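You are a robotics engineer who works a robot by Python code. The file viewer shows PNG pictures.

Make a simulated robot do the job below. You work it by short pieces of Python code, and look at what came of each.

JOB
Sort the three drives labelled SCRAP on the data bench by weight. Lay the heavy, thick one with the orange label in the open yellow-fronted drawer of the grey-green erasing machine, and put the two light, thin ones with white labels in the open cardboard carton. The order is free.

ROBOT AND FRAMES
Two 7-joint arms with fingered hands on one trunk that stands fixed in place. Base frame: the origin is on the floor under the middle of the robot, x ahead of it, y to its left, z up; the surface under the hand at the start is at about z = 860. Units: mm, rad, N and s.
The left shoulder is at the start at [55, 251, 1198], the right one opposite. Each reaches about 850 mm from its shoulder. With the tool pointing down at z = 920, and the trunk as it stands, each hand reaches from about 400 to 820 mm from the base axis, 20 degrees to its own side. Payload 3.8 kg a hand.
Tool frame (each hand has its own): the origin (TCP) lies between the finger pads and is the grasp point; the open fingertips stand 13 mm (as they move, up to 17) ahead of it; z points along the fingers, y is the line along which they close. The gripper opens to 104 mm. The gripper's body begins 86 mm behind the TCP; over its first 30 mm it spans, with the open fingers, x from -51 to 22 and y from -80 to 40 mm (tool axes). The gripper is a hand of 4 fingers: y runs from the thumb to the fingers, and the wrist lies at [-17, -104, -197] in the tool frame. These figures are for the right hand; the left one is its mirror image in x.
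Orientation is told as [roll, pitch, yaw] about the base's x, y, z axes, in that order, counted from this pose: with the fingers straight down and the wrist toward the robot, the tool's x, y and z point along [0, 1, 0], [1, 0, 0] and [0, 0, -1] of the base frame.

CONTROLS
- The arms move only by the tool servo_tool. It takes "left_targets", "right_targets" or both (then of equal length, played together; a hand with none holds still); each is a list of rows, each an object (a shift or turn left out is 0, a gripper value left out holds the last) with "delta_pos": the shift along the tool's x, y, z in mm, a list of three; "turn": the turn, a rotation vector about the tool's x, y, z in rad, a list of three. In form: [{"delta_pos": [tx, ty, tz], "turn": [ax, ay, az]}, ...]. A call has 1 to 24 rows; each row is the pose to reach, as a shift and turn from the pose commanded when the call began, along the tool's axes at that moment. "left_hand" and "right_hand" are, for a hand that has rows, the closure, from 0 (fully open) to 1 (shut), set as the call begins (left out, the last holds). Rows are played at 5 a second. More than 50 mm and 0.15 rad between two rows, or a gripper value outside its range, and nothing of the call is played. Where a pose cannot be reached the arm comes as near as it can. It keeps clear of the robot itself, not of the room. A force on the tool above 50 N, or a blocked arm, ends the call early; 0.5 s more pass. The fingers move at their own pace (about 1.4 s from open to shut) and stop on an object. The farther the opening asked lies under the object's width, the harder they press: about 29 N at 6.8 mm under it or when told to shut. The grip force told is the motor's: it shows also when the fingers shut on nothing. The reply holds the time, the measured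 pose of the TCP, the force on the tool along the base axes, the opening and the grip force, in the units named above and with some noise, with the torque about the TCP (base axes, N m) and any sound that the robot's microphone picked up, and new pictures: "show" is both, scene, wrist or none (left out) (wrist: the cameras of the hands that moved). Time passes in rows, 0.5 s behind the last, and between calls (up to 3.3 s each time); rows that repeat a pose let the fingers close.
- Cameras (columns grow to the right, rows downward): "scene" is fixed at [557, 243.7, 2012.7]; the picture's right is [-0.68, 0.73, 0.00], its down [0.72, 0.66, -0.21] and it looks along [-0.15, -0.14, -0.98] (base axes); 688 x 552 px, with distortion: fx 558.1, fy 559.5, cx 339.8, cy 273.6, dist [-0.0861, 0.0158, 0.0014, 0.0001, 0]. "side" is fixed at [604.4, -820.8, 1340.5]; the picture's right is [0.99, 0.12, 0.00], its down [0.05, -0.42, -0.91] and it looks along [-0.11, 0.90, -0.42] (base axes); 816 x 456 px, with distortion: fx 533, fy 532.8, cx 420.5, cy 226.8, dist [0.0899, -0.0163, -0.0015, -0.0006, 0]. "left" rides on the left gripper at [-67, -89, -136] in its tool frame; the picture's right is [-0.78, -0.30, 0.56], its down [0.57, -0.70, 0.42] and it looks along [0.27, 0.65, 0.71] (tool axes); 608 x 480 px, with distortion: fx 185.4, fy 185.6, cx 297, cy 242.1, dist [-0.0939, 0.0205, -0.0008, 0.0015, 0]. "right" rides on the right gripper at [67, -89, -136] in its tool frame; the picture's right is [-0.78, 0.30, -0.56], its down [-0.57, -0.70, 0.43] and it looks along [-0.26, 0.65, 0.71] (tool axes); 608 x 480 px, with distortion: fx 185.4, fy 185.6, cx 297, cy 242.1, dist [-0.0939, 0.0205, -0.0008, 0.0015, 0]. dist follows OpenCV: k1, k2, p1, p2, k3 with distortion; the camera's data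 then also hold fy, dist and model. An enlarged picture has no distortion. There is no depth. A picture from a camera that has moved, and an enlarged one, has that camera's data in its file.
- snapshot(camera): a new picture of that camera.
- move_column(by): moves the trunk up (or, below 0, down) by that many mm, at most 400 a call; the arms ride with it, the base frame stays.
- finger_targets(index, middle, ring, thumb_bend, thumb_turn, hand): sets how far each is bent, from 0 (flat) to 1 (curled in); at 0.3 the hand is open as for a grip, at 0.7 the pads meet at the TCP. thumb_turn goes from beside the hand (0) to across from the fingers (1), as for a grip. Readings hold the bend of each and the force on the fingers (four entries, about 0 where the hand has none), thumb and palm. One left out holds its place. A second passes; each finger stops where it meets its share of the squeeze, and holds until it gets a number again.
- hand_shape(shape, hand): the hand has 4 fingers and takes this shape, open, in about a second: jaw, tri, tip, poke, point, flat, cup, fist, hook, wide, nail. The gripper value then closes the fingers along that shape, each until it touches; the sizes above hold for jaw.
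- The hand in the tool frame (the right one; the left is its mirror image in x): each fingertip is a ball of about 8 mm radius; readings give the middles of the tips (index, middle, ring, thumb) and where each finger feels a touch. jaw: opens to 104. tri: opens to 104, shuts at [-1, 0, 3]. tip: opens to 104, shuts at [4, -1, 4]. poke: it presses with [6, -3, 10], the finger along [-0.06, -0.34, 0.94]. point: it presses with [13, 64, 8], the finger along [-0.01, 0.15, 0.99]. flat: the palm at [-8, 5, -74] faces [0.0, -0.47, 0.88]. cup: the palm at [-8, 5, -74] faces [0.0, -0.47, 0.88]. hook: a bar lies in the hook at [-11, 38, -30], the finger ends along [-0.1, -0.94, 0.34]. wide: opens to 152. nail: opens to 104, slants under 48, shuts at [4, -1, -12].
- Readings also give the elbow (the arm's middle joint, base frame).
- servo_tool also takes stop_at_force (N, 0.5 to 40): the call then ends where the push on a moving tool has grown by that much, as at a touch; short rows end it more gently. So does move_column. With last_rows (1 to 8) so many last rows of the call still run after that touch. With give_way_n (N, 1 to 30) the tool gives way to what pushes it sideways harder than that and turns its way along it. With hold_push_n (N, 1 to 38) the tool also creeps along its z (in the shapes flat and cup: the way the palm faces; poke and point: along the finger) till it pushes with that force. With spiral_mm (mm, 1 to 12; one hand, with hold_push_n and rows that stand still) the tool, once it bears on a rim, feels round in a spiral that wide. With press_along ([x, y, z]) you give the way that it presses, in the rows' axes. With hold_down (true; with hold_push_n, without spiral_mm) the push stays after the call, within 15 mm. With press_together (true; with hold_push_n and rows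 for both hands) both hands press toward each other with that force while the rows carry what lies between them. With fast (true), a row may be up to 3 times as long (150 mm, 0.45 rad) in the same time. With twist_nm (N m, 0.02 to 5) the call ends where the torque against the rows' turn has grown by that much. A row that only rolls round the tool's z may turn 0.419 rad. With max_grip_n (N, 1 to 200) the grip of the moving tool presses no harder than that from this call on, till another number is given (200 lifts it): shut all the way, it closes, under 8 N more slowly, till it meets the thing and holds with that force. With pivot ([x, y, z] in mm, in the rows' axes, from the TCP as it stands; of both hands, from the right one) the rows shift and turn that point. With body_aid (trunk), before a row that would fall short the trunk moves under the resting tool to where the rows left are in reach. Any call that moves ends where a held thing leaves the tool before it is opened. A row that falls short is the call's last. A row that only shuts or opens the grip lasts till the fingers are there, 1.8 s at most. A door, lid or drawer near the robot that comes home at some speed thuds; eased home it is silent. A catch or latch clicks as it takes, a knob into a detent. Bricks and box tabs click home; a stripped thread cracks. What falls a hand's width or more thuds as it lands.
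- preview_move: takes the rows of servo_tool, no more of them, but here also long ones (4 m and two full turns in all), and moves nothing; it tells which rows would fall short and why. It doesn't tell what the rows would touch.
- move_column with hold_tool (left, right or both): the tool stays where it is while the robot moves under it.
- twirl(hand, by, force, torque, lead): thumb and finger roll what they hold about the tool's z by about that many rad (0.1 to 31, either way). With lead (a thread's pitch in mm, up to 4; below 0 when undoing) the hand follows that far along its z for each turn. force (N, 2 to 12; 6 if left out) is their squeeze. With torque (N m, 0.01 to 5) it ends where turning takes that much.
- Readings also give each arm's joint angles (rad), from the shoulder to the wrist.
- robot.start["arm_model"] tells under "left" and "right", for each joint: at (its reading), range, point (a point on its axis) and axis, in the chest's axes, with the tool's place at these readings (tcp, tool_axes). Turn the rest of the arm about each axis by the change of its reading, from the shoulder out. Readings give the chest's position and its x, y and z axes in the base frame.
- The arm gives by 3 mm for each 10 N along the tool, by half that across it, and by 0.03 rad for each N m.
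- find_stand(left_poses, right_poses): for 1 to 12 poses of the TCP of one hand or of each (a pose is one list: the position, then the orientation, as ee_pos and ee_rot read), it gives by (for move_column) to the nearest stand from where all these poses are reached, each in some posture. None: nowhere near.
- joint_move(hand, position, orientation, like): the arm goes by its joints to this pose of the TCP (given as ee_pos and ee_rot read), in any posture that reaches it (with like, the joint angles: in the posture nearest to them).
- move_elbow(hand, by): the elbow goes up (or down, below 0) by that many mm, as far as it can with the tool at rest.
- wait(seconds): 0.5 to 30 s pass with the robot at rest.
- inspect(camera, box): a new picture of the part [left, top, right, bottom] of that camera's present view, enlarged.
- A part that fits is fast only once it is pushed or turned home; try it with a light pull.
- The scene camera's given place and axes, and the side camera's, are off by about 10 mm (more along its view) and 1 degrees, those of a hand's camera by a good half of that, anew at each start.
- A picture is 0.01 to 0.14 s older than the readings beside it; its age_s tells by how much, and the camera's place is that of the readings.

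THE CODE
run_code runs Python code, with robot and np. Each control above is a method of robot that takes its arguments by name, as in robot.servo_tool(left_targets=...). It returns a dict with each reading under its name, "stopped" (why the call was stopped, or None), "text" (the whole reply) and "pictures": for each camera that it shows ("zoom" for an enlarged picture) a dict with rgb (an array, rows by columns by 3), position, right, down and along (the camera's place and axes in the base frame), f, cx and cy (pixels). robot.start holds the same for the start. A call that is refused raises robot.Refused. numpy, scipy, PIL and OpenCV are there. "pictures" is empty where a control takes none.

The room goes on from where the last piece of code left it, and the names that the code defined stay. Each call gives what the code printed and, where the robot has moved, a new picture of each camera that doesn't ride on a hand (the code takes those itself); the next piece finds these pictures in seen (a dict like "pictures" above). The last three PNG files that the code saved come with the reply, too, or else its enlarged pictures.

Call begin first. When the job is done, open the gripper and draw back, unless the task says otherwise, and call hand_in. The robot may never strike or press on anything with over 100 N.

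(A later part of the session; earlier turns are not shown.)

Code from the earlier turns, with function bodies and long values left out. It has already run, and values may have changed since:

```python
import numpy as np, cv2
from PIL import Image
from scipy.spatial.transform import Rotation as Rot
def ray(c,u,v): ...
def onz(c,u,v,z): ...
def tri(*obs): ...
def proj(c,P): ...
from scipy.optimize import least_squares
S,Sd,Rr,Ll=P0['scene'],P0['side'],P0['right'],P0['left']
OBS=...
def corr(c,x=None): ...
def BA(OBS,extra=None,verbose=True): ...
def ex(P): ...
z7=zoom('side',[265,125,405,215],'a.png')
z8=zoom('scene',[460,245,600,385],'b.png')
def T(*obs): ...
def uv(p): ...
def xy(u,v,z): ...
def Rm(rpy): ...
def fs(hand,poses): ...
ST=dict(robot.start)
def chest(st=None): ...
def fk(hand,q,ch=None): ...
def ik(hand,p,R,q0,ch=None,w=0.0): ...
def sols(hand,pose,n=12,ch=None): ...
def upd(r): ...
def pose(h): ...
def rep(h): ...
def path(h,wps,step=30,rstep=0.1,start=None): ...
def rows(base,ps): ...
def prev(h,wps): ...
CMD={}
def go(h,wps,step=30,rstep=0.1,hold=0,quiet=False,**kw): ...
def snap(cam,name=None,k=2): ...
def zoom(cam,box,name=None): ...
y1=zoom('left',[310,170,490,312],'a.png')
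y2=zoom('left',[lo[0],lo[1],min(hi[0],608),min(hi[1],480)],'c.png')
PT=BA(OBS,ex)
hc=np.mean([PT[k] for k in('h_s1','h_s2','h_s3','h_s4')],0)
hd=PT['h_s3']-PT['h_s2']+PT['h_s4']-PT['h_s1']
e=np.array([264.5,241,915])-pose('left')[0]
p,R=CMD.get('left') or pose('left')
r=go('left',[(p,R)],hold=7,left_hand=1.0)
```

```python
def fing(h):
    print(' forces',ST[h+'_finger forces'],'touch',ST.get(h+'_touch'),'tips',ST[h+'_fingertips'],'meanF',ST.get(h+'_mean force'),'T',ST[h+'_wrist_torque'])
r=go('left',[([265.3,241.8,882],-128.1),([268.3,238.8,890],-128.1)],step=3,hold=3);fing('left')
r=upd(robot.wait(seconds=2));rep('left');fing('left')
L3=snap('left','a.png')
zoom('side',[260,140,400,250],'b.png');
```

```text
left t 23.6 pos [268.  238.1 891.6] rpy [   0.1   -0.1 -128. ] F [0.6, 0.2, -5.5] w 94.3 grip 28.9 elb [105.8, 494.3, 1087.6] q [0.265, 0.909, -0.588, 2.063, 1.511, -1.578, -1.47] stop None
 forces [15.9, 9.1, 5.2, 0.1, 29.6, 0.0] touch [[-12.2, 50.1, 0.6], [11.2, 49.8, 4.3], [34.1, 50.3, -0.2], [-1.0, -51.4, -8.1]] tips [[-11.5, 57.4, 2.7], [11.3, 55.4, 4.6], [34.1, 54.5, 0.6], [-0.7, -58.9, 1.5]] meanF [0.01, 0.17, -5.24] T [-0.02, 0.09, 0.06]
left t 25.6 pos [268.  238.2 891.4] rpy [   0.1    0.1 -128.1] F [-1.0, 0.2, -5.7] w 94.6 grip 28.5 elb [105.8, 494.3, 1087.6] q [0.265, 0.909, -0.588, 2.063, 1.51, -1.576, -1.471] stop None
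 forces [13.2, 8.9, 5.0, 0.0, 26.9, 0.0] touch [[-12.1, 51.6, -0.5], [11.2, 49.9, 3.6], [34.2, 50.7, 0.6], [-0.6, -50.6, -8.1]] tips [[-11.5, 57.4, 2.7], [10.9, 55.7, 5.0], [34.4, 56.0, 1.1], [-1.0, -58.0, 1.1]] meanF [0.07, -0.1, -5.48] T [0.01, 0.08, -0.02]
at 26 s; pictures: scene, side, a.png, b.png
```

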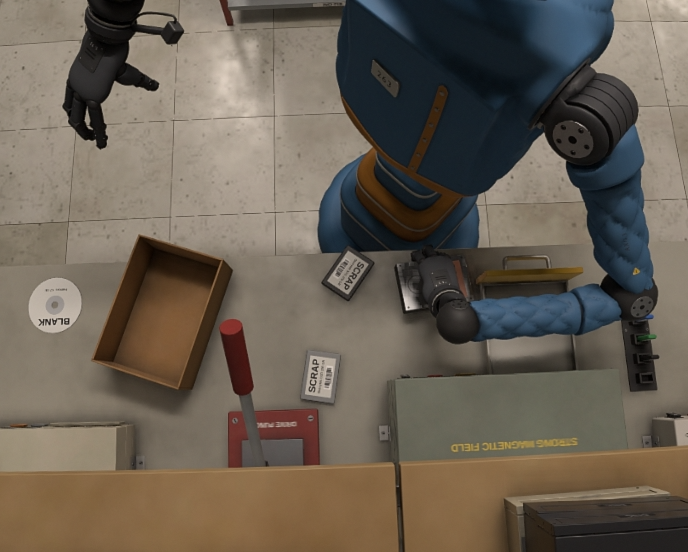

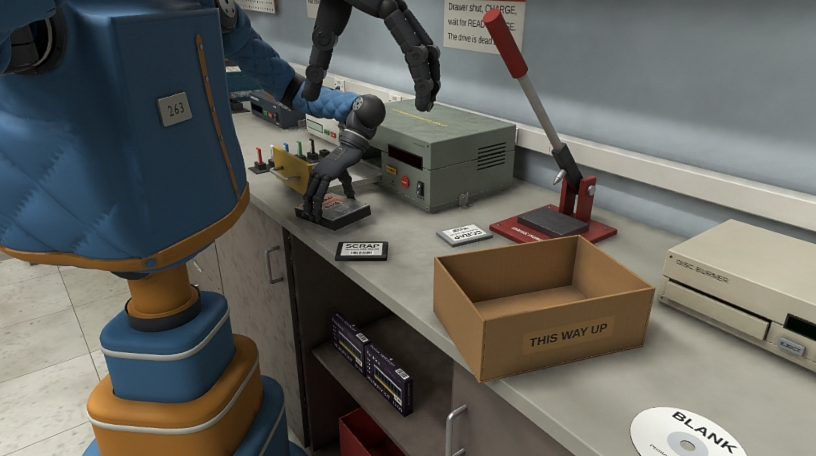

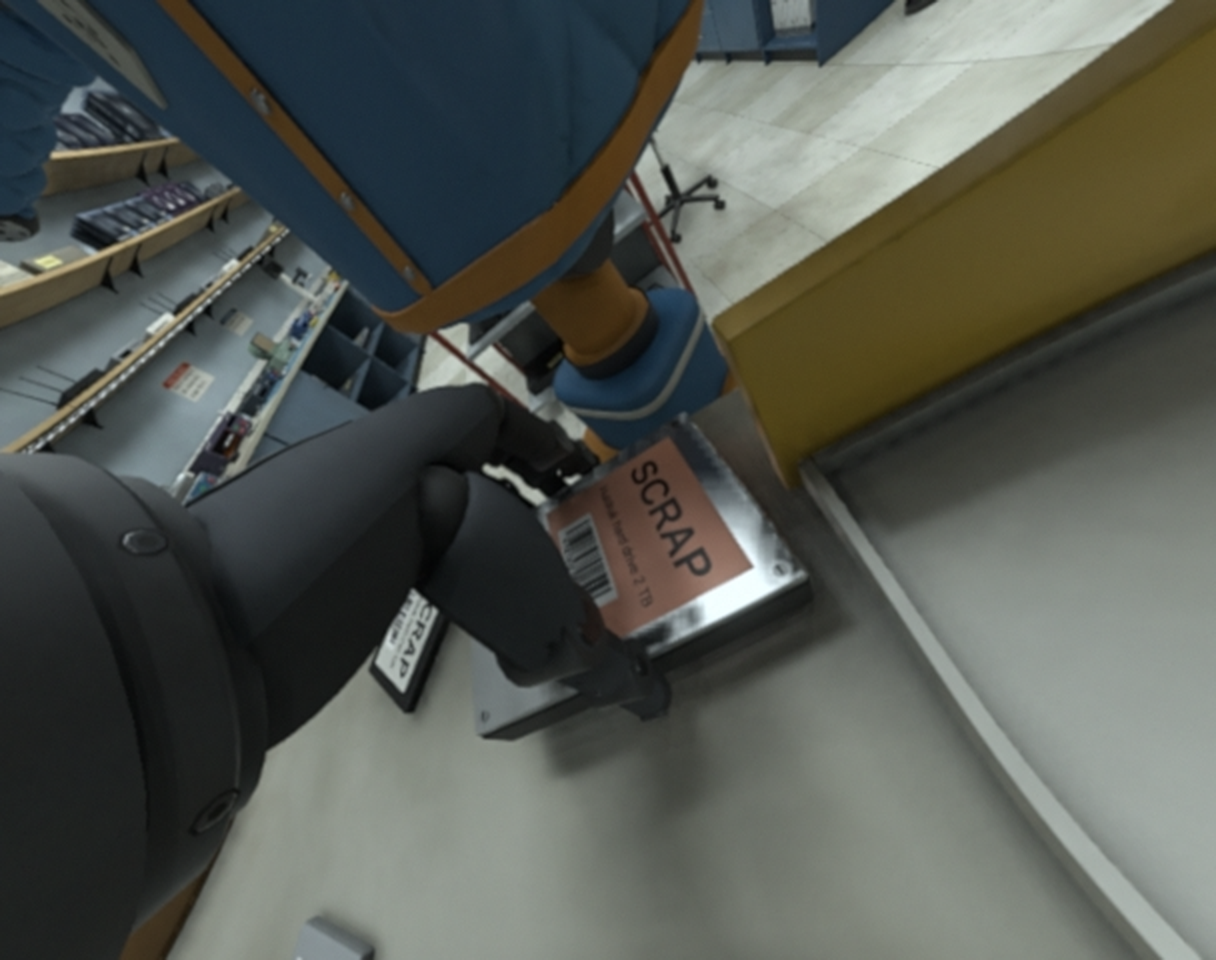

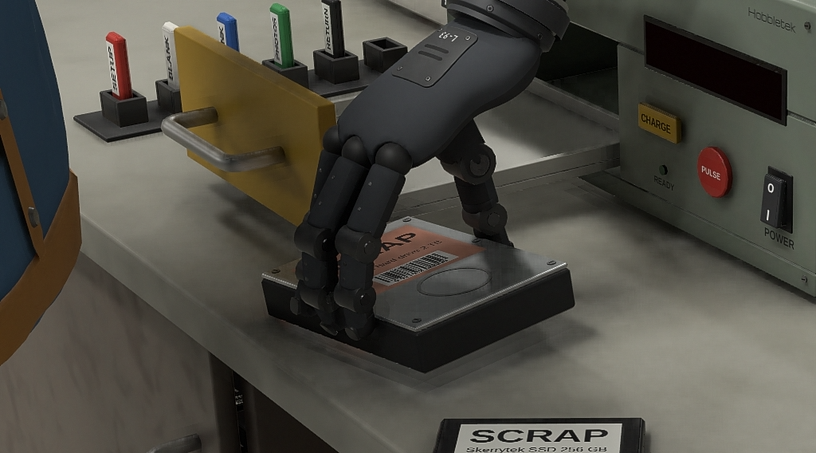

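```python
A=zoom('left',[290,190,420,320]);As=zoom('side',[280,180,380,240])
r=upd(robot.wait(seconds=6));rep('left');fing('left')
B=zoom('left',[290,190,420,320]);Bs=zoom('side',[280,180,380,240])
def flow(A,B,pts):
    a=cv2.cvtColor(A['rgb'],cv2.COLOR_RGB2GRAY);b=cv2.cvtColor(B['rgb'],cv2.COLOR_RGB2GRAY)
    p=np.array(pts,np.float32).reshape(-1,1,2)
    q,s,e=cv2.calcOpticalFlowPyrLK(a,b,p,None,winSize=(31,31))
    return (q-p)[:,0]
pp=cv2.goodFeaturesToTrack(cv2.cvtColor(A['rgb'],cv2.COLOR_RGB2GRAY),12,0.05,30)[:,0]
print(np.hstack([pp,flow(A,B,pp)]))
Image.fromarray(np.hstack([A['rgb'],B['rgb']])).save('a.png')
Image.fromarray(np.vstack([As['rgb'],Bs['rgb']])).save('b.png')
```

```text
left t 31.6 pos [268.  238.2 891.3] rpy [   0.1    0.1 -128.1] F [-0.3, 0.7, -5.9] w 95.7 grip 29.0 elb [105.8, 494.3, 1087.6] q [0.265, 0.909, -0.588, 2.065, 1.51, -1.576, -1.471] stop None
 forces [10.3, 12.4, 6.4, 0.0, 28.7, 0.0] touch [[-12.4, 52.1, 0.9], [10.6, 51.7, 4.2], [35.1, 51.3, -0.7], [-0.9, -48.9, -7.5]] tips [[-12.5, 57.4, 2.6], [10.9, 56.5, 4.4], [34.4, 56.4, 0.2], [-1.5, -56.4, 1.2]] meanF [0.0, -0.06, -5.74] T [0.05, 0.01, 0.0]
[[429.  350.   -6.  -11.2]
 [ 26.  167.   -4.   -8.4]
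 [ 66.  178.   -1.5  -5.5]
 [375.  339.   -5.5 -10.5]
 [  4.  216.   -1.3  -3.8]
 [113.  357.   -2.1  -6.7]
 [101.  320.   -2.   -6.2]
 [ 43.  324.   -1.9  -5.3]
 [ 87.  390.   -4.5  -5.3]
 [ 40.  278.   -1.4  -5.2]
 [ 89.  281.   -2.2  -5.4]
 [ 68.  110.    0.7  -6.2]]
at 32 s; pictures: scene, side, a.png, b.png
```

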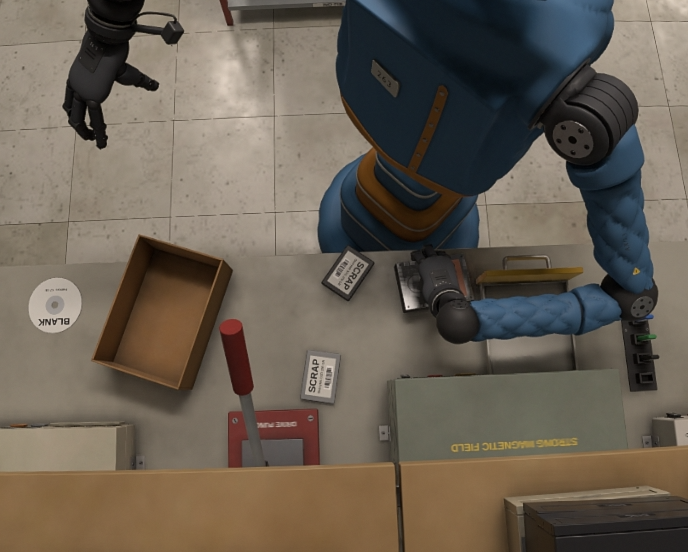

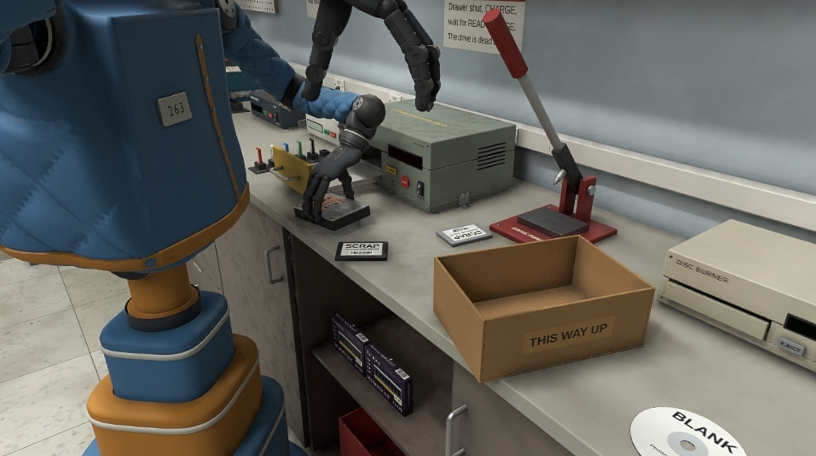

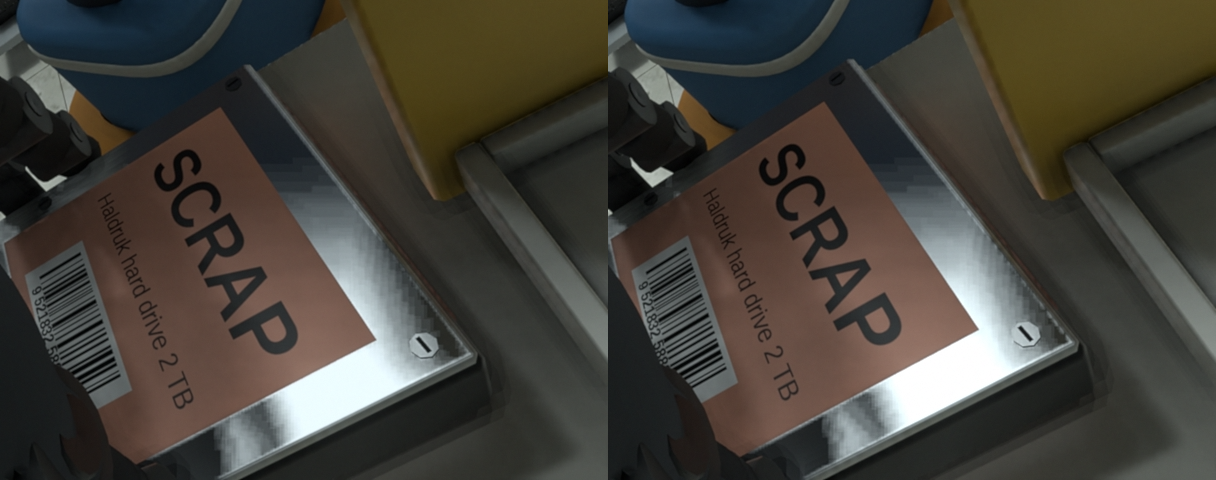

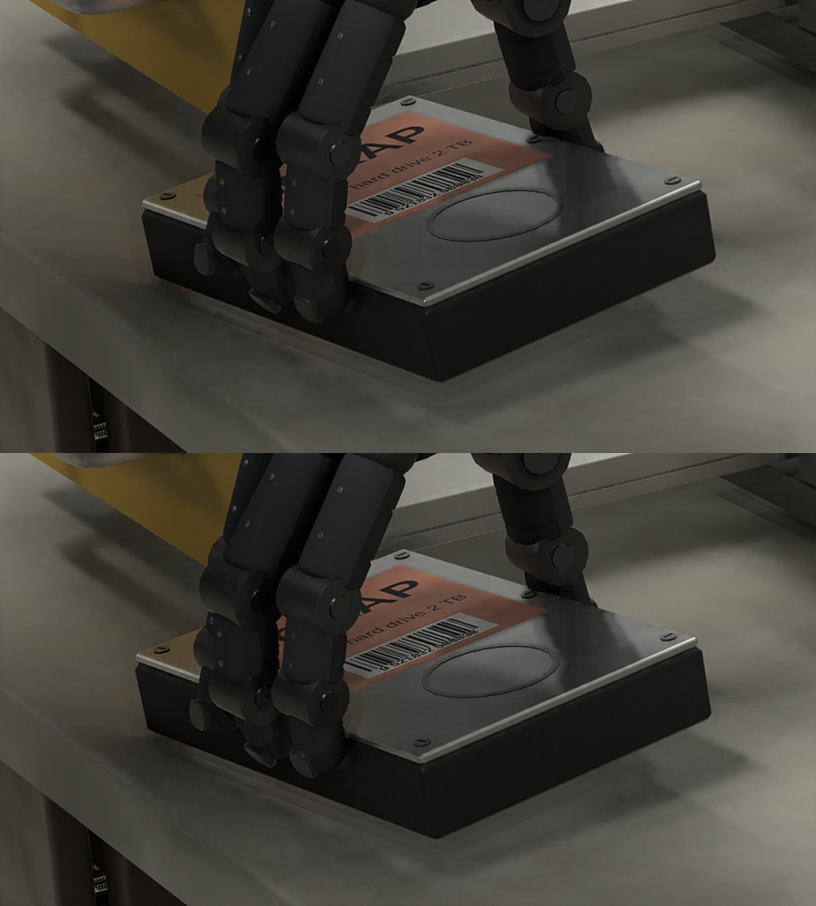

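```python
A,As=B,Bs
r=upd(robot.wait(seconds=6));rep('left');fing('left')
B=zoom('left',[290,190,420,320]);Bs=zoom('side',[280,180,380,240])
print(np.hstack([pp,flow(A,B,pp)]))
ps=[(163,198),(422,289),(668,183),(402,101)]
print(flow(As,Bs,ps))
Image.fromarray(np.vstack([As['rgb'],Bs['rgb']])).save('b.png')
```

```text
left t 37.6 pos [267.7 238.  891.9] rpy [  -0.1   -0.2 -127.9] F [0.1, -0.6, -4.5] w 94.8 grip 29.2 elb [107.9, 492.8, 1088.3] q [0.267, 0.908, -0.588, 2.061, 1.515, -1.58, -1.468] stop None
 forces [14.2, 12.3, 7.2, 0.0, 30.9, 0.1] touch [[-11.5, 52.6, 1.4], [10.7, 52.3, 4.0], [35.2, 52.3, -0.7], [-0.7, -48.7, -7.4]] tips [[-12.5, 57.4, 2.6], [11.1, 56.5, 4.7], [34.4, 56.4, 0.2], [-0.1, -56.5, 1.6]] meanF [-0.05, -0.05, -5.13] T [0.01, 0.21, 0.02]
[[429.  350.    0.5   3.2]
 [ 26.  167.   10.2  11.1]
 [ 66.  178.   -0.2   4.1]
 [375.  339.    0.7   3. ]
 [  4.  216.    1.6   2. ]
 [113.  357.    0.7   1.7]
 [101.  320.    0.9   1.8]
 [ 43.  324.    0.7   1.7]
 [ 87.  390.    0.1   1.8]
 [ 40.  278.    1.2   1.8]
 [ 89.  281.    1.2   2. ]
 [ 68.  110.    1.9   7.6]]
[[ 0.3  1.3]
 [-0.3 -0.1]
 [-0.3 -1.6]
 [ 0.1 -0.2]]
at 38 s; pictures: scene, side, b.png
```

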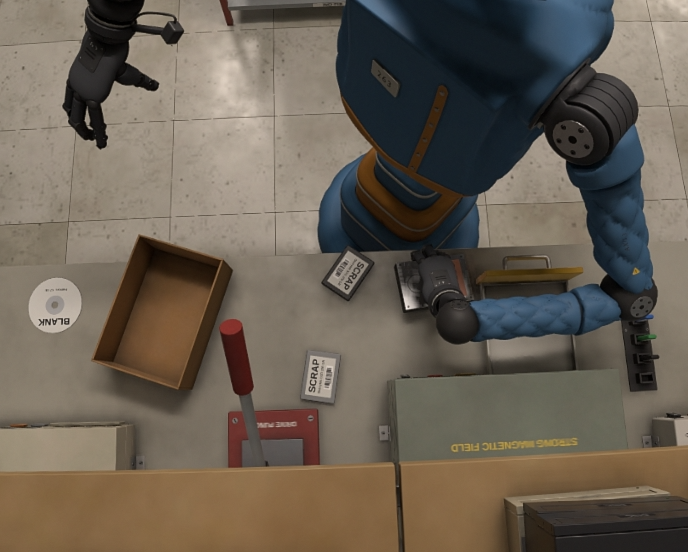

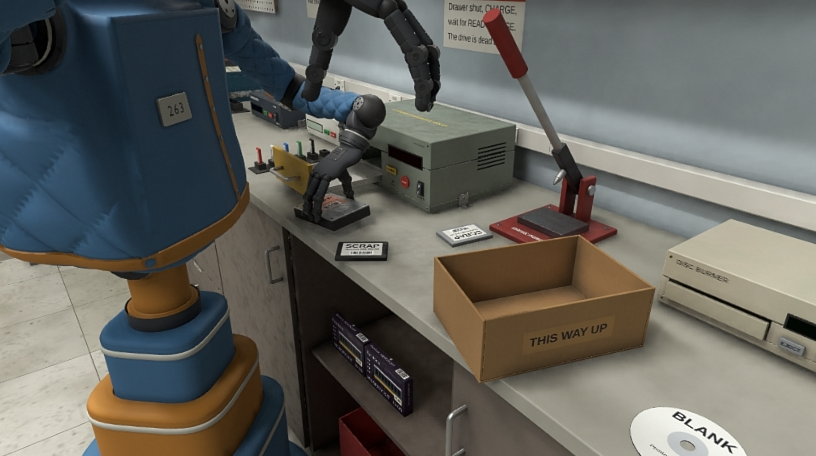

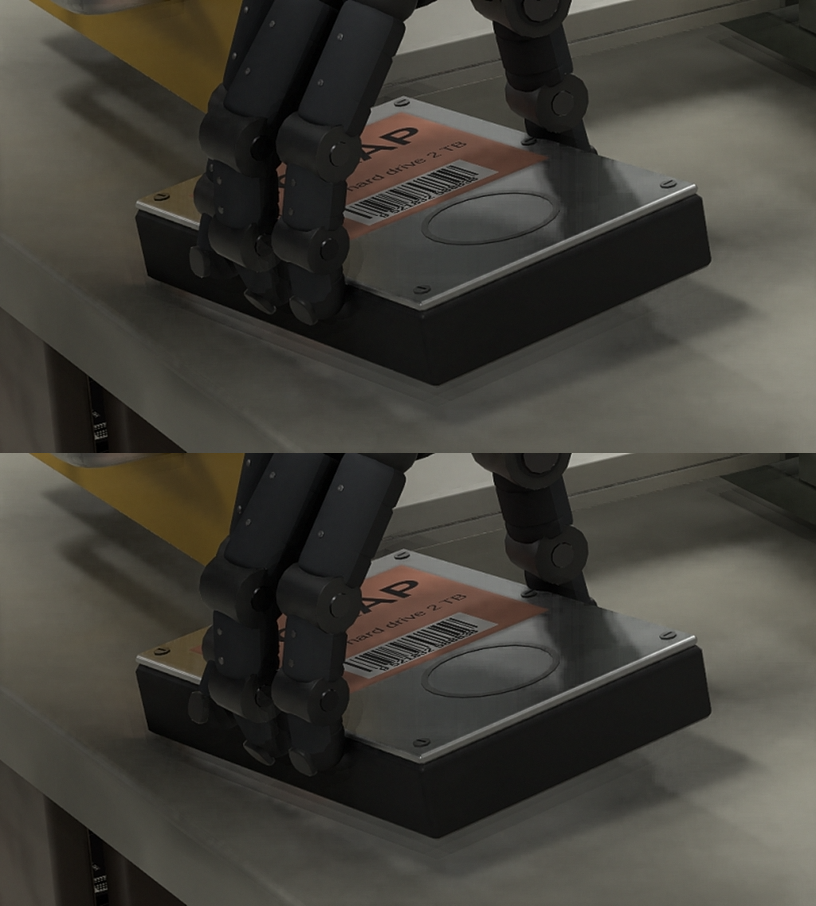

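```python
ex_=hd/np.linalg.norm(hd);ex_[2]=0;ey_=np.cross([0,0,1],ex_);HB=np.stack([ex_,ey_,[0,0,1]],1)
HL={k:HB.T@(PT[k]-hc) for k in PT if k[:3]=='h_s'}
def hfit(obs):
    def f(x):
        R=Rot.from_rotvec(x[3:]).as_matrix()@HB
        return np.concatenate([(proj(corr(c),x[:3]+R@HL[k])[0]-[u,v])*np.linalg.norm(c['position']-x[:3])/c['f'] for c,k,u,v in obs])
    s=least_squares(f,np.r_[pose('left')[0],0,0,0]);R=Rot.from_rotvec(s.x[3:]).as_matrix()@HB
    print('res',s.fun);return s.x[:3],R
hp,hR=hfit([(Bs,'h_s4',162,199),(Bs,'h_s1',422,289),(Bs,'h_s2',668,182),(Bs,'h_s3',402,101),(Bs,'h_s5',528,141),(B,'h_s3',418,339),(B,'h_s4',229,82),(B,'h_s6',41,202)])
p,R=pose('left')
print('top centre',hp,'in tool',R.T@(hp-p),'normal in tool',np.round(R.T@hR[:,2]*100,1),'long axis in tool',R.T@hR[:,0]*100)
print([hp+hR@[a*73.5,b*50.8,-26.1] for a in(-1,1) for b in(-1,1)])
```

```text
res [-0.3 -0.2 -0.  -0.1  0.1  0.2 -0.4  0.3  0.1 -0.4 -0.3  0.2  0.2  0.1  0.2  0.3]
top centre [269.3 234.4 899.2] in tool [ 3.5  1.9 -7.3] normal in tool [ -8.3   9.  -99.3] long axis in tool [-99.7  -0.    8.3]
[array([361. , 230. , 883.7]), array([299.3, 149.7, 875. ]), array([245.4, 320.1, 871.7]), array([183.8, 239.8, 862.9])]
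at 38 s; pictures: none, as the robot has not moved
```

```python
r=go('left',[([272,235,902],-128.1)],step=3,hold=3);fing('left')
A=zoom('left',[290,190,420,320]);As=zoom('side',[280,180,380,240])
r=upd(robot.wait(seconds=4));rep('left');fing('left')
B2=zoom('left',[290,190,420,320]);Bs2=zoom('side',[280,180,380,240])
Image.fromarray(np.hstack([A['rgb'],B2['rgb']])).save('a.png')
Image.fromarray(np.vstack([As['rgb'],Bs2['rgb']])).save('b.png')
```

```text
left t 39.7 pos [271.5 234.  903.6] rpy [   0.1    0.1 -128.1] F [0.6, 0.0, -5.6] w 95.1 grip 28.8 elb [113.0, 492.1, 1086.4] q [0.291, 0.902, -0.586, 2.079, 1.525, -1.597, -1.44] stop None
 forces [10.4, 12.6, 7.6, 0.1, 30.0, 0.1] touch [[-12.0, 52.1, 5.9], [11.1, 52.1, 4.0], [35.3, 52.1, -0.3], [-1.2, -48.7, -6.5]] tips [[-12.0, 56.4, 2.5], [11.1, 56.5, 4.7], [34.4, 56.4, 0.2], [-0.1, -56.5, 1.6]] meanF [-0.11, -0.1, -5.91] T [0.02, 0.03, -0.02]
left t 43.7 pos [271.5 234.  903.6] rpy [   0.1    0.1 -127.9] F [-0.5, 0.4, -5.9] w 95.3 grip 28.8 elb [113.0, 492.1, 1086.4] q [0.291, 0.902, -0.586, 2.079, 1.525, -1.597, -1.44] stop None
 forces [9.9, 13.1, 8.3, 0.1, 30.9, 0.0] touch [[-12.7, 52.0, 5.0], [11.3, 52.1, 5.2], [35.0, 52.2, -0.6], [0.1, -49.0, -6.6]] tips [[-12.0, 56.4, 2.5], [11.1, 56.5, 4.7], [34.4, 56.4, 0.2], [-0.1, -56.5, 1.6]] meanF [0.03, 0.01, -5.97] T [0.01, 0.0, 0.01]
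at 44 s; pictures: scene, side, a.png, b.png
```

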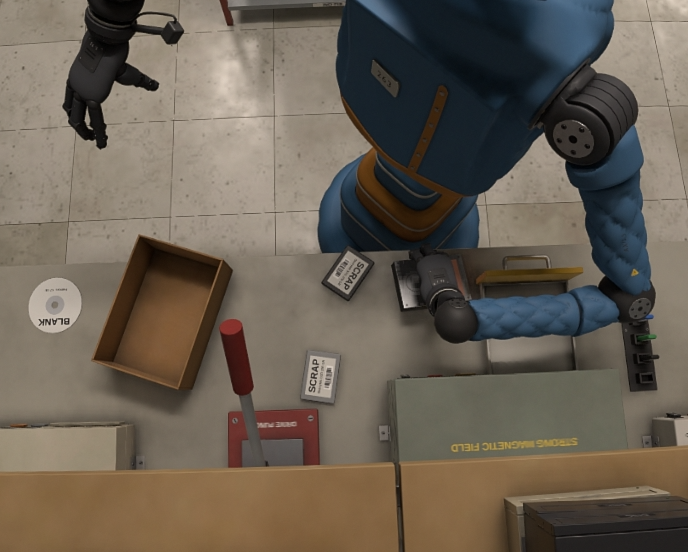

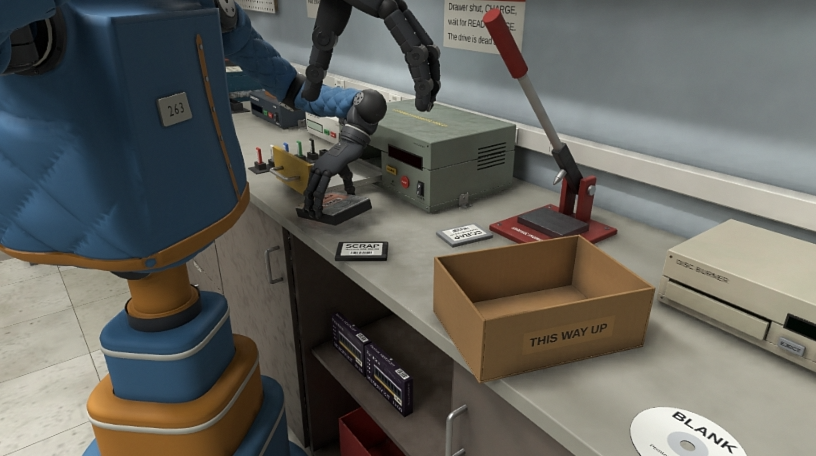

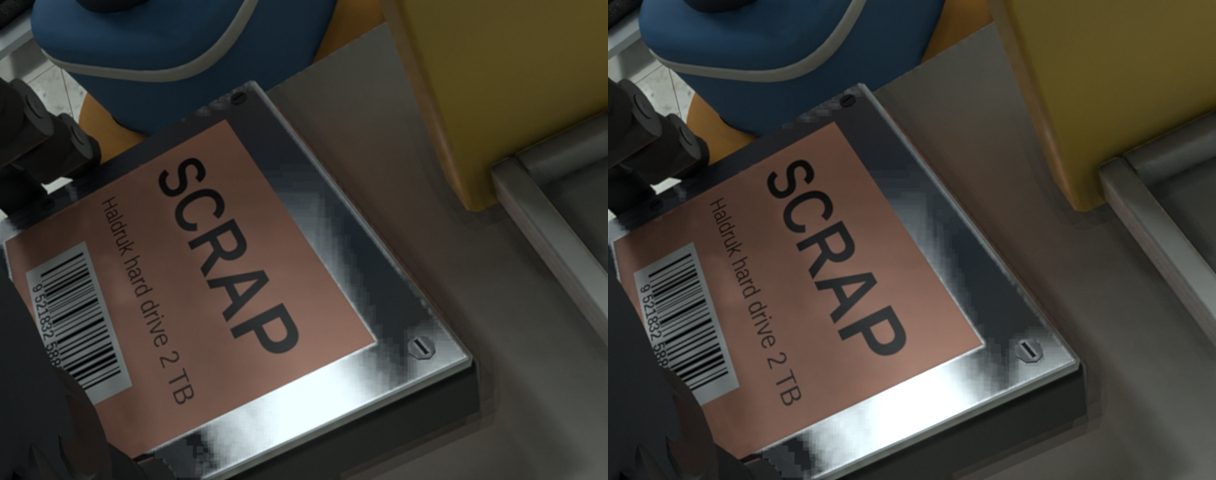

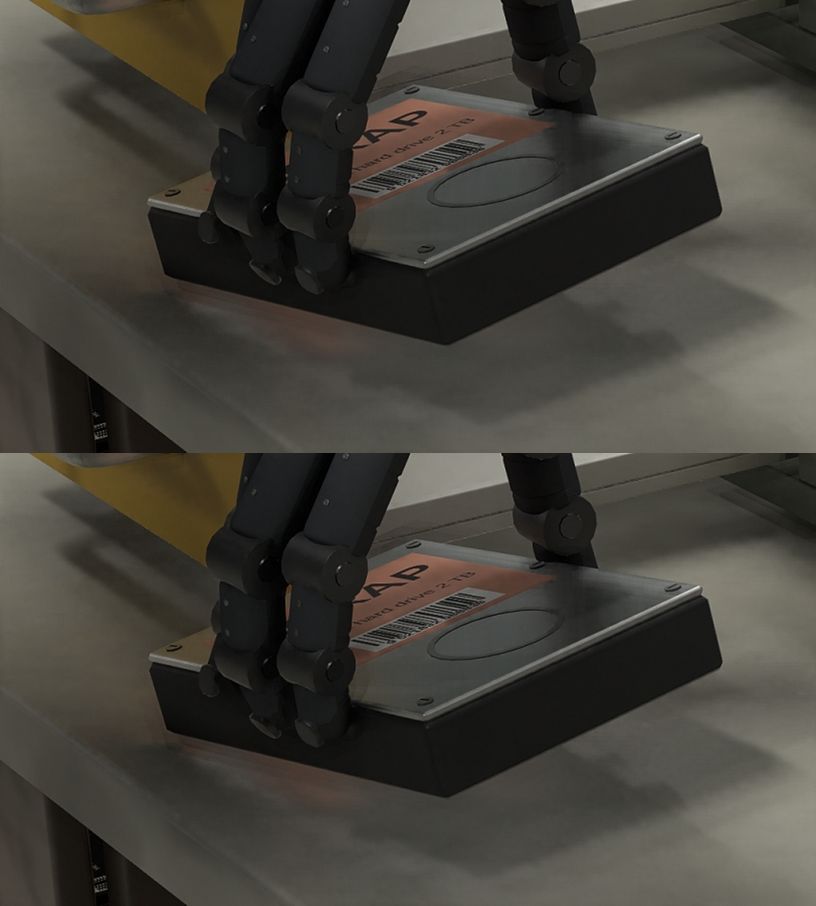

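```python
r=go('left',[([278,238,902],-128.1)],step=3)
r=go('left',[([278,238,879],-128.1)],step=2,stop_at_force=12,hold=1);fing('left')
zoom('side',[280,180,380,240],'a.png');
```

```text
left t 44.8 pos [276.8 239.1 903.4] rpy [   0.1    0.1 -128.1] F [0.3, -0.8, -5.7] w 95.0 grip 29.0 elb [114.4, 491.0, 1090.2] q [0.305, 0.901, -0.585, 2.056, 1.532, -1.606, -1.454] stop None
!! stopped in row 7 (left hand): the force on the tool changed by as much as was asked; the commanded pose now lies on the row's line, as far along as the tool got err 22.041097976280582
time: 46.6
left_ee_pos: [277.1, 237.0, 901.0]
left_ee_rot: [0.003, -0.008, -2.237]
left_ft_force: [-1.7, -0.9, 3.5]
left_wrist_torque: [-0.04, 0.13, 0.04]
left_width: 21.8
left_finger_force: 28.8
left_shape: wide
left_bend: [0.51, 0.49, 0.35, 0.69, 1.0]
left_finger forces: [3.7, 0.1, 0.0, 0.1, 0.0, 0.0]
left_fingertips: [[-9.1, 29.7, 6.7], [11.3, 35.7, 3.0], [34.0, 52.4, 1.7], [-0.9, -14.0, 4.0]]
left_touch: [[-14.4, 33.8, 14.7], -, -, -]
left_joint angles: [0.304, 0.895, -0.588, 2.04, 1.536, -1.604, -1.466]
left_elbow: [117.3, 489.8, 1088.5]
right_ee_pos: [478.3, -283.0, 1239.7]
right_ee_rot: [0.001, 0.002, 0.0]
right_ft_force: [0.5, 0.1, 0.2]
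right_wrist_torque: [0.03, 0.02, 0.02]
right_width: 103.8
right_finger_force: 0.1
right_shape: jaw
right_bend: [0.3, 0.3, 0.3, 0.3, 0.98]
right_finger forces: [0.0, 0.0, 0.1, 0.1, 0.0, 0.0]
right_fingertips: [[11.9, 59.3, 3.7], [-11.4, 60.0, 3.7], [-34.8, 60.3, 0.1], [0.4, -60.0, 0.8]]
right_joint angles: [1.614, 1.052, -1.061, 2.063, -1.871, 1.655, -2.224]
right_elbow: [219.6, -517.7, 1302.6]
left joints allow a turn about the tool's z of: [2.967, -1.745]
trunk travel left (down, up): [-441.0, 315.0]
chest position: [19.5, -0.2, 1289.6]
chest axes: [[0.999, 0.0, -0.0455], [0.0, 1.0, 0.0004], [0.0455, -0.0004, 0.999]]
stopped in row 7 (left hand): the force on the tool changed by as much as was asked; the commanded pose now lies on the row's line, as far along as the tool got
left t 46.6 pos [277.1 237.  901. ] rpy [   0.2   -0.5 -128.2] F [-1.7, -0.9, 3.5] w 21.8 grip 28.8 elb [117.3, 489.8, 1088.5] q [0.304, 0.895, -0.588, 2.04, 1.536, -1.604, -1.466] stop stopped in row 7 (left hand): the force on the tool changed by as much as was asked; the commanded pose now lies on the row's line, as far along as the tool got
 forces [3.7, 0.1, 0.0, 0.1, 0.0, 0.0] touch [[-14.4, 33.8, 14.7], None, None, None] tips [[-9.1, 29.7, 6.7], [11.3, 35.7, 3.0], [34.0, 52.4, 1.7], [-0.9, -14.0, 4.0]] meanF [0.03, 0.01, -5.97] T [-0.04, 0.13, 0.04]
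at 47 s; pictures: scene, side, a.png
```

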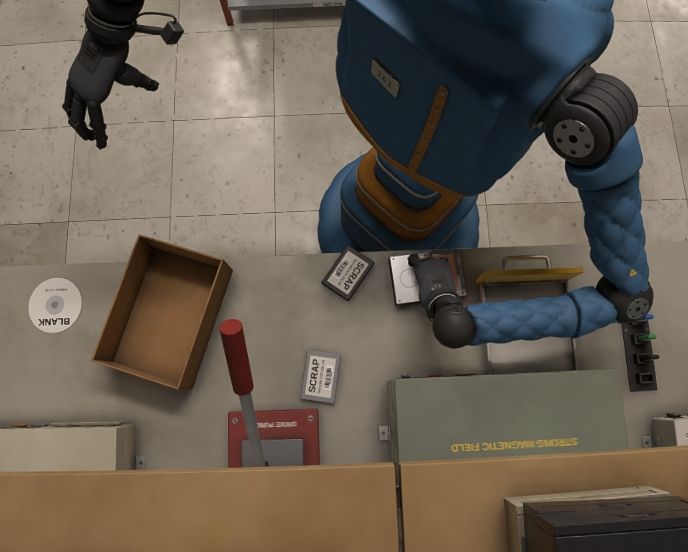

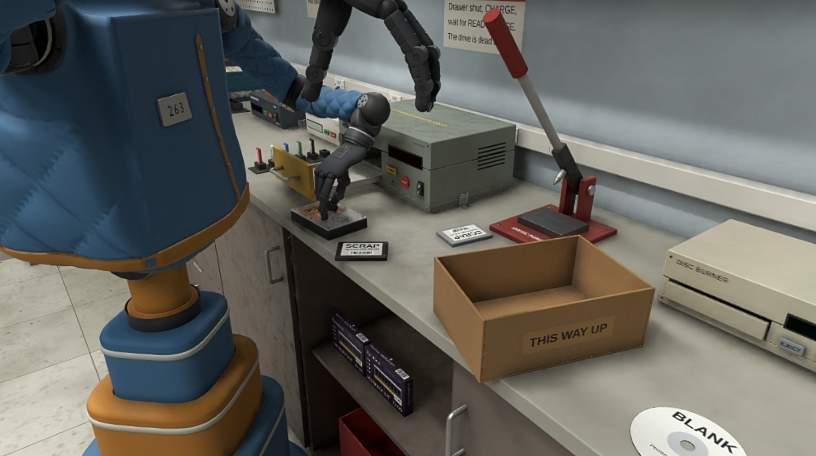

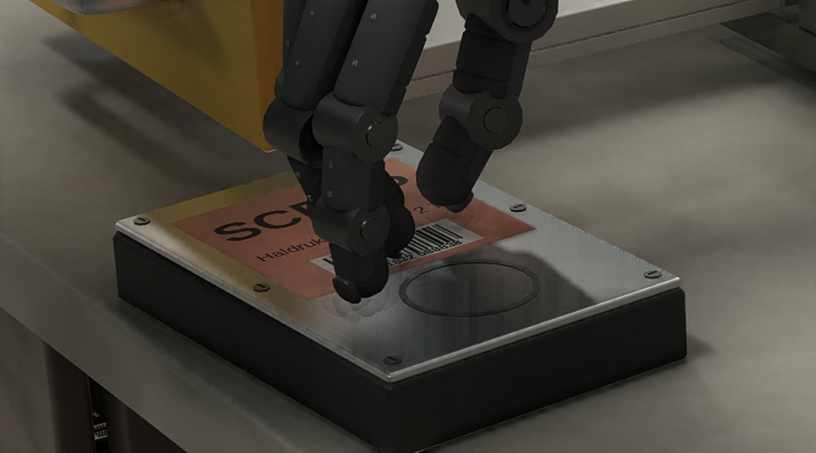

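```python
CMD.clear()
r=go('left',[([277,237,950],-128.1)],step=10)
r=go('left',[([277,237,965],-128.1)],hold=6,left_hand=0.14);fing('left')
A=zoom('left',[280,190,440,380],'a.png');As=zoom('side',[280,180,380,240],'b.png')
```

```text
left t 48.8 pos [278.2 237.9 947.4] rpy [   0.2    0.4 -128.1] F [0.5, 0.2, 0.4] w 0.0 grip 28.3 elb [123.5, 499.8, 1100.1] q [0.363, 0.927, -0.548, 2.135, 1.609, -1.656, -1.36] stop None
left t 50.2 pos [277.4 236.4 960.9] rpy [   0.2    0.4 -128.1] F [-0.4, 0.5, 0.3] w 130.1 grip 0.1 elb [127.0, 502.2, 1107.9] q [0.387, 0.932, -0.536, 2.159, 1.641, -1.676, -1.325] stop None
 forces [0.1, 0.0, 0.0, 0.0, 0.0, 0.1] touch [[-14.4, 33.8, 14.7], None, None, None] tips [[-13.8, 72.3, -5.0], [11.0, 73.2, -3.3], [36.2, 73.1, -8.4], [-0.1, -72.7, -5.1]] meanF [-0.23, 0.06, -0.1] T [-0.03, 0.01, 0.01]
at 50 s; pictures: scene, side, a.png, b.png
```

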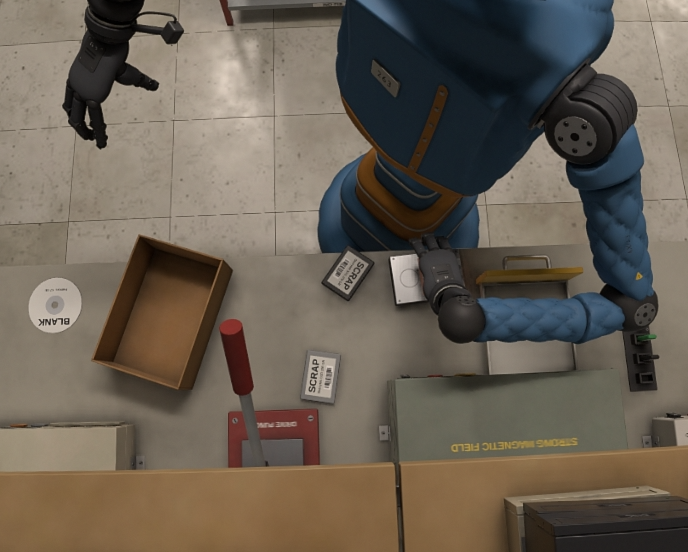

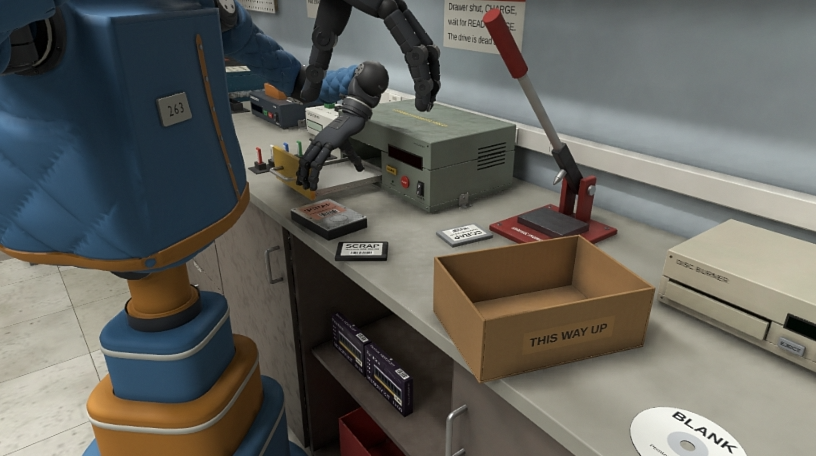

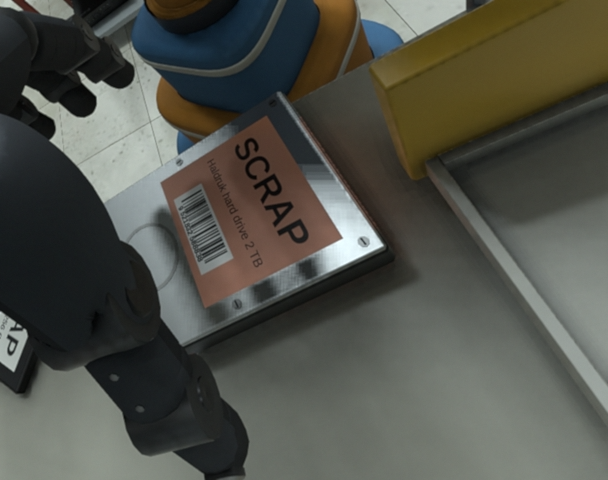

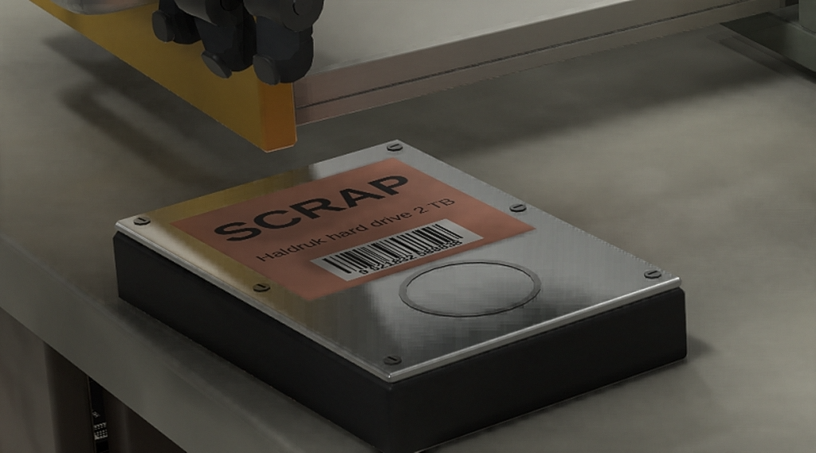

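```python
hp,hR=hfit([(As,'h_s4',141,220),(As,'h_s1',392,359),(As,'h_s2',652,273),(As,'h_s3',394,146),(As,'h_s5',517,207),(As,'h_s6',261,287),(A,'h_s3',363,241),(A,'h_s4',273,103),(A,'h_s6',179,161),(A,'h_s5',236,304)])
print(hp,uv(hp),np.degrees(np.arctan2(hR[1,0],hR[0,0])),hR[:,2]*100)
print([uv(hp+hR@[a*73.5,b*50.8,-26.1]) for a in(-1,1) for b in(-1,1)])
r=go('right',[([520,-330,1140],0)])
ims=[]
def handpic(h='right'):
    c=proj(corr(Sd),pose(h)[0]+[0,0,30])[0]
    z=zoom('side',[c[0]-110,max(0,c[1]-80),c[0]+110,c[1]+60]);ims.append(z['rgb']);print(ST[h+'_shape'],ST[h+'_width'],ST[h+'_fingertips'],ST[h+'_bend'])
upd(robot.hand_shape(shape='wide',hand='right'))
go('right',[CMD['right']],hold=5,right_hand=0.335,quiet=True);handpic()
upd(robot.hand_shape(shape='jaw',hand='right'));handpic()
upd(robot.hand_shape(shape='tri',hand='right'));handpic()
upd(robot.hand_shape(shape='jaw',hand='right'))
go('right',[CMD['right']],hold=5,right_hand=0.33,quiet=True);handpic()
Image.fromarray(np.vstack([np.hstack(ims[:2]),np.hstack(ims[2:])])).save('a.png')
```

```text
res [-0.6  0.1 -0.4 -0.1 -0.4  0.1 -0.8 -0.2 -0.5 -0.4 -0.5  0.1  0.2  0.8 -0.4 -0.1 -0.4  1.  -0.   1.1]
[267.8 216.8 888.7] [342.7 -36.1 888.7] 140.00529337795507 [ -0.   -1.3 100. ]
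[array([ 399.9, -104.6,  862.5]), array([ 298.7, -113.5,  861.4]), array([387.1,  41.8, 863.8]), array([285.9,  33. , 862.7])]
right t 52.2 pos [ 519.9 -328.8 1140.7] rpy [-0.1  0.1  0. ] F [-0.2, -0.4, 0.6] w 103.7 grip 0.1 elb [193.8, -535.0, 1266.3] q [1.389, 1.147, -1.138, 1.976, -2.03, 1.361, -2.34] stop None
wide 100.9 [[11.6, 56.4, 4.5], [-11.1, 58.1, 4.5], [-35.0, 58.1, 0.0], [-0.4, -58.8, 2.1]] [0.32, 0.31, 0.31, 0.31, 0.98]
jaw 100.1 [[12.5, 57.6, 3.1], [-11.6, 60.2, 3.9], [-35.9, 59.9, -0.5], [0.0, -60.0, 1.4]] [0.3, 0.3, 0.3, 0.32, 0.98]
tri 104.0 [[11.6, 58.9, 2.3], [-11.6, 60.2, 3.9], [-30.2, -7.3, -48.8], [0.0, -60.0, 1.4]] [0.3, 0.3, 0.92, 0.3, 0.98]
jaw 71.3 [[10.7, 42.0, 4.3], [-10.4, 42.4, 3.5], [-33.5, 43.2, 0.4], [-0.5, -44.1, 3.0]] [0.43, 0.43, 0.43, 0.43, 0.99]
at 61 s; pictures: scene, side, a.png
```

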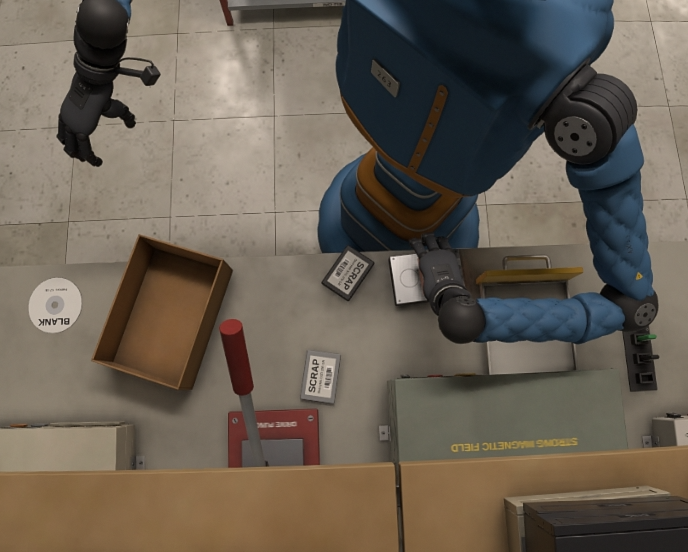

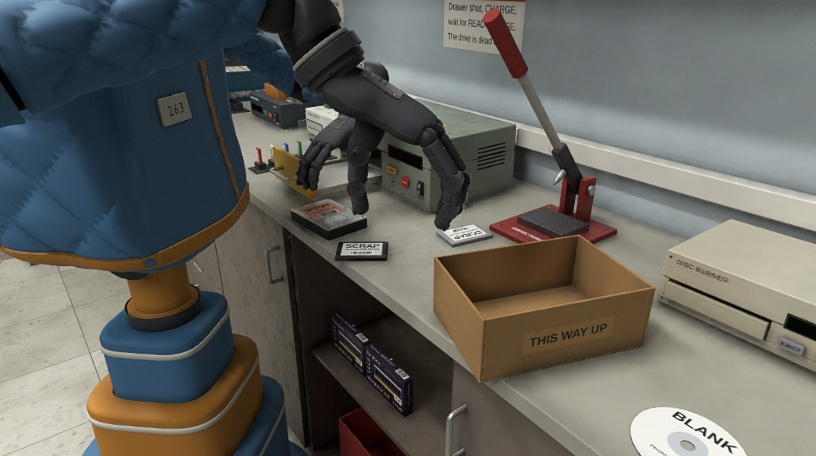

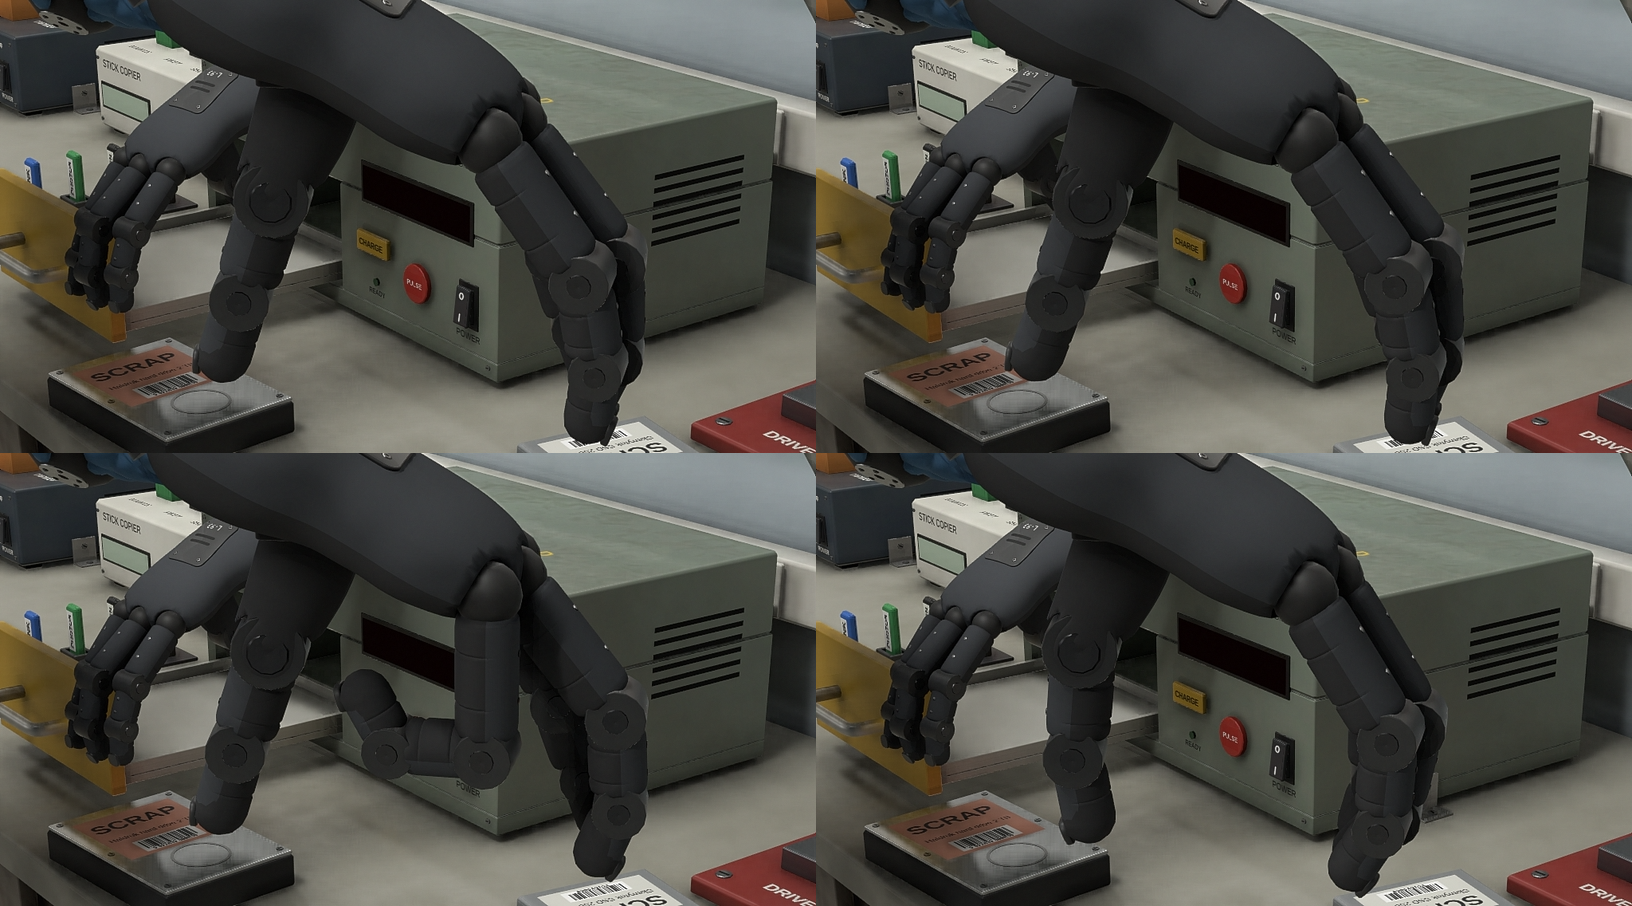

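```python
r=go('right',[([520,-330,1160],0)],right_hand=0.0,hold=4)
ims=[]
def handpic(h='right'):
    c=proj(corr(Sd),pose(h)[0]+[0,0,20])[0]
    z=zoom('side',[c[0]-110,max(0,c[1]-60),c[0]+110,c[1]+65]);ims.append(z['rgb']);print(ST[h+'_shape'],ST[h+'_width'],ST[h+'_fingertips'],ST[h+'_bend'])
for kw in [dict(index=.3,middle=.9,ring=.9,thumb_bend=.35),dict(index=.22,middle=.9,ring=.9,thumb_bend=.38),dict(index=.22,middle=.22,ring=.9,thumb_bend=.40),dict(index=.22,middle=.22,ring=.22,thumb_bend=.42)]:
    r=upd(robot.finger_targets(hand='right',**kw));upd(robot.wait(seconds=1));handpic()
Image.fromarray(np.vstack([np.hstack(ims[:2]),np.hstack(ims[2:])])).save('a.png')
```

```text
right t 61.9 pos [ 520.1 -328.4 1161. ] rpy [0.1 0.1 0. ] F [-0.2, -0.6, -0.6] w 104.1 grip 0.1 elb [196.2, -531.6, 1272.7] q [1.426, 1.138, -1.117, 1.963, -1.997, 1.403, -2.358] stop None
fingers 98.9 [[11.6, 59.2, 3.3], [-11.4, -15.2, -32.9], [-27.2, -18.1, -27.9], [1.0, -53.6, 3.0]] [0.3, 0.88, 0.84, 0.34, 0.98]
fingers 105.8 [[13.5, 70.3, -1.9], [-10.6, -13.4, -38.1], [-29.0, -15.1, -42.0], [1.6, -50.2, 2.5]] [0.22, 0.9, 0.9, 0.41, 0.98]
fingers 103.5 [[13.5, 70.3, -1.9], [-11.2, 61.4, 0.6], [-29.0, -15.1, -42.0], [1.7, -48.5, 2.6]] [0.22, 0.3, 0.9, 0.41, 0.97]
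fingers 101.0 [[13.5, 70.3, -1.9], [-11.5, 73.4, 2.1], [-33.6, 54.0, -3.2], [1.1, -44.3, 3.2]] [0.22, 0.22, 0.36, 0.47, 0.98]
at 71 s; pictures: scene, side, a.png
```

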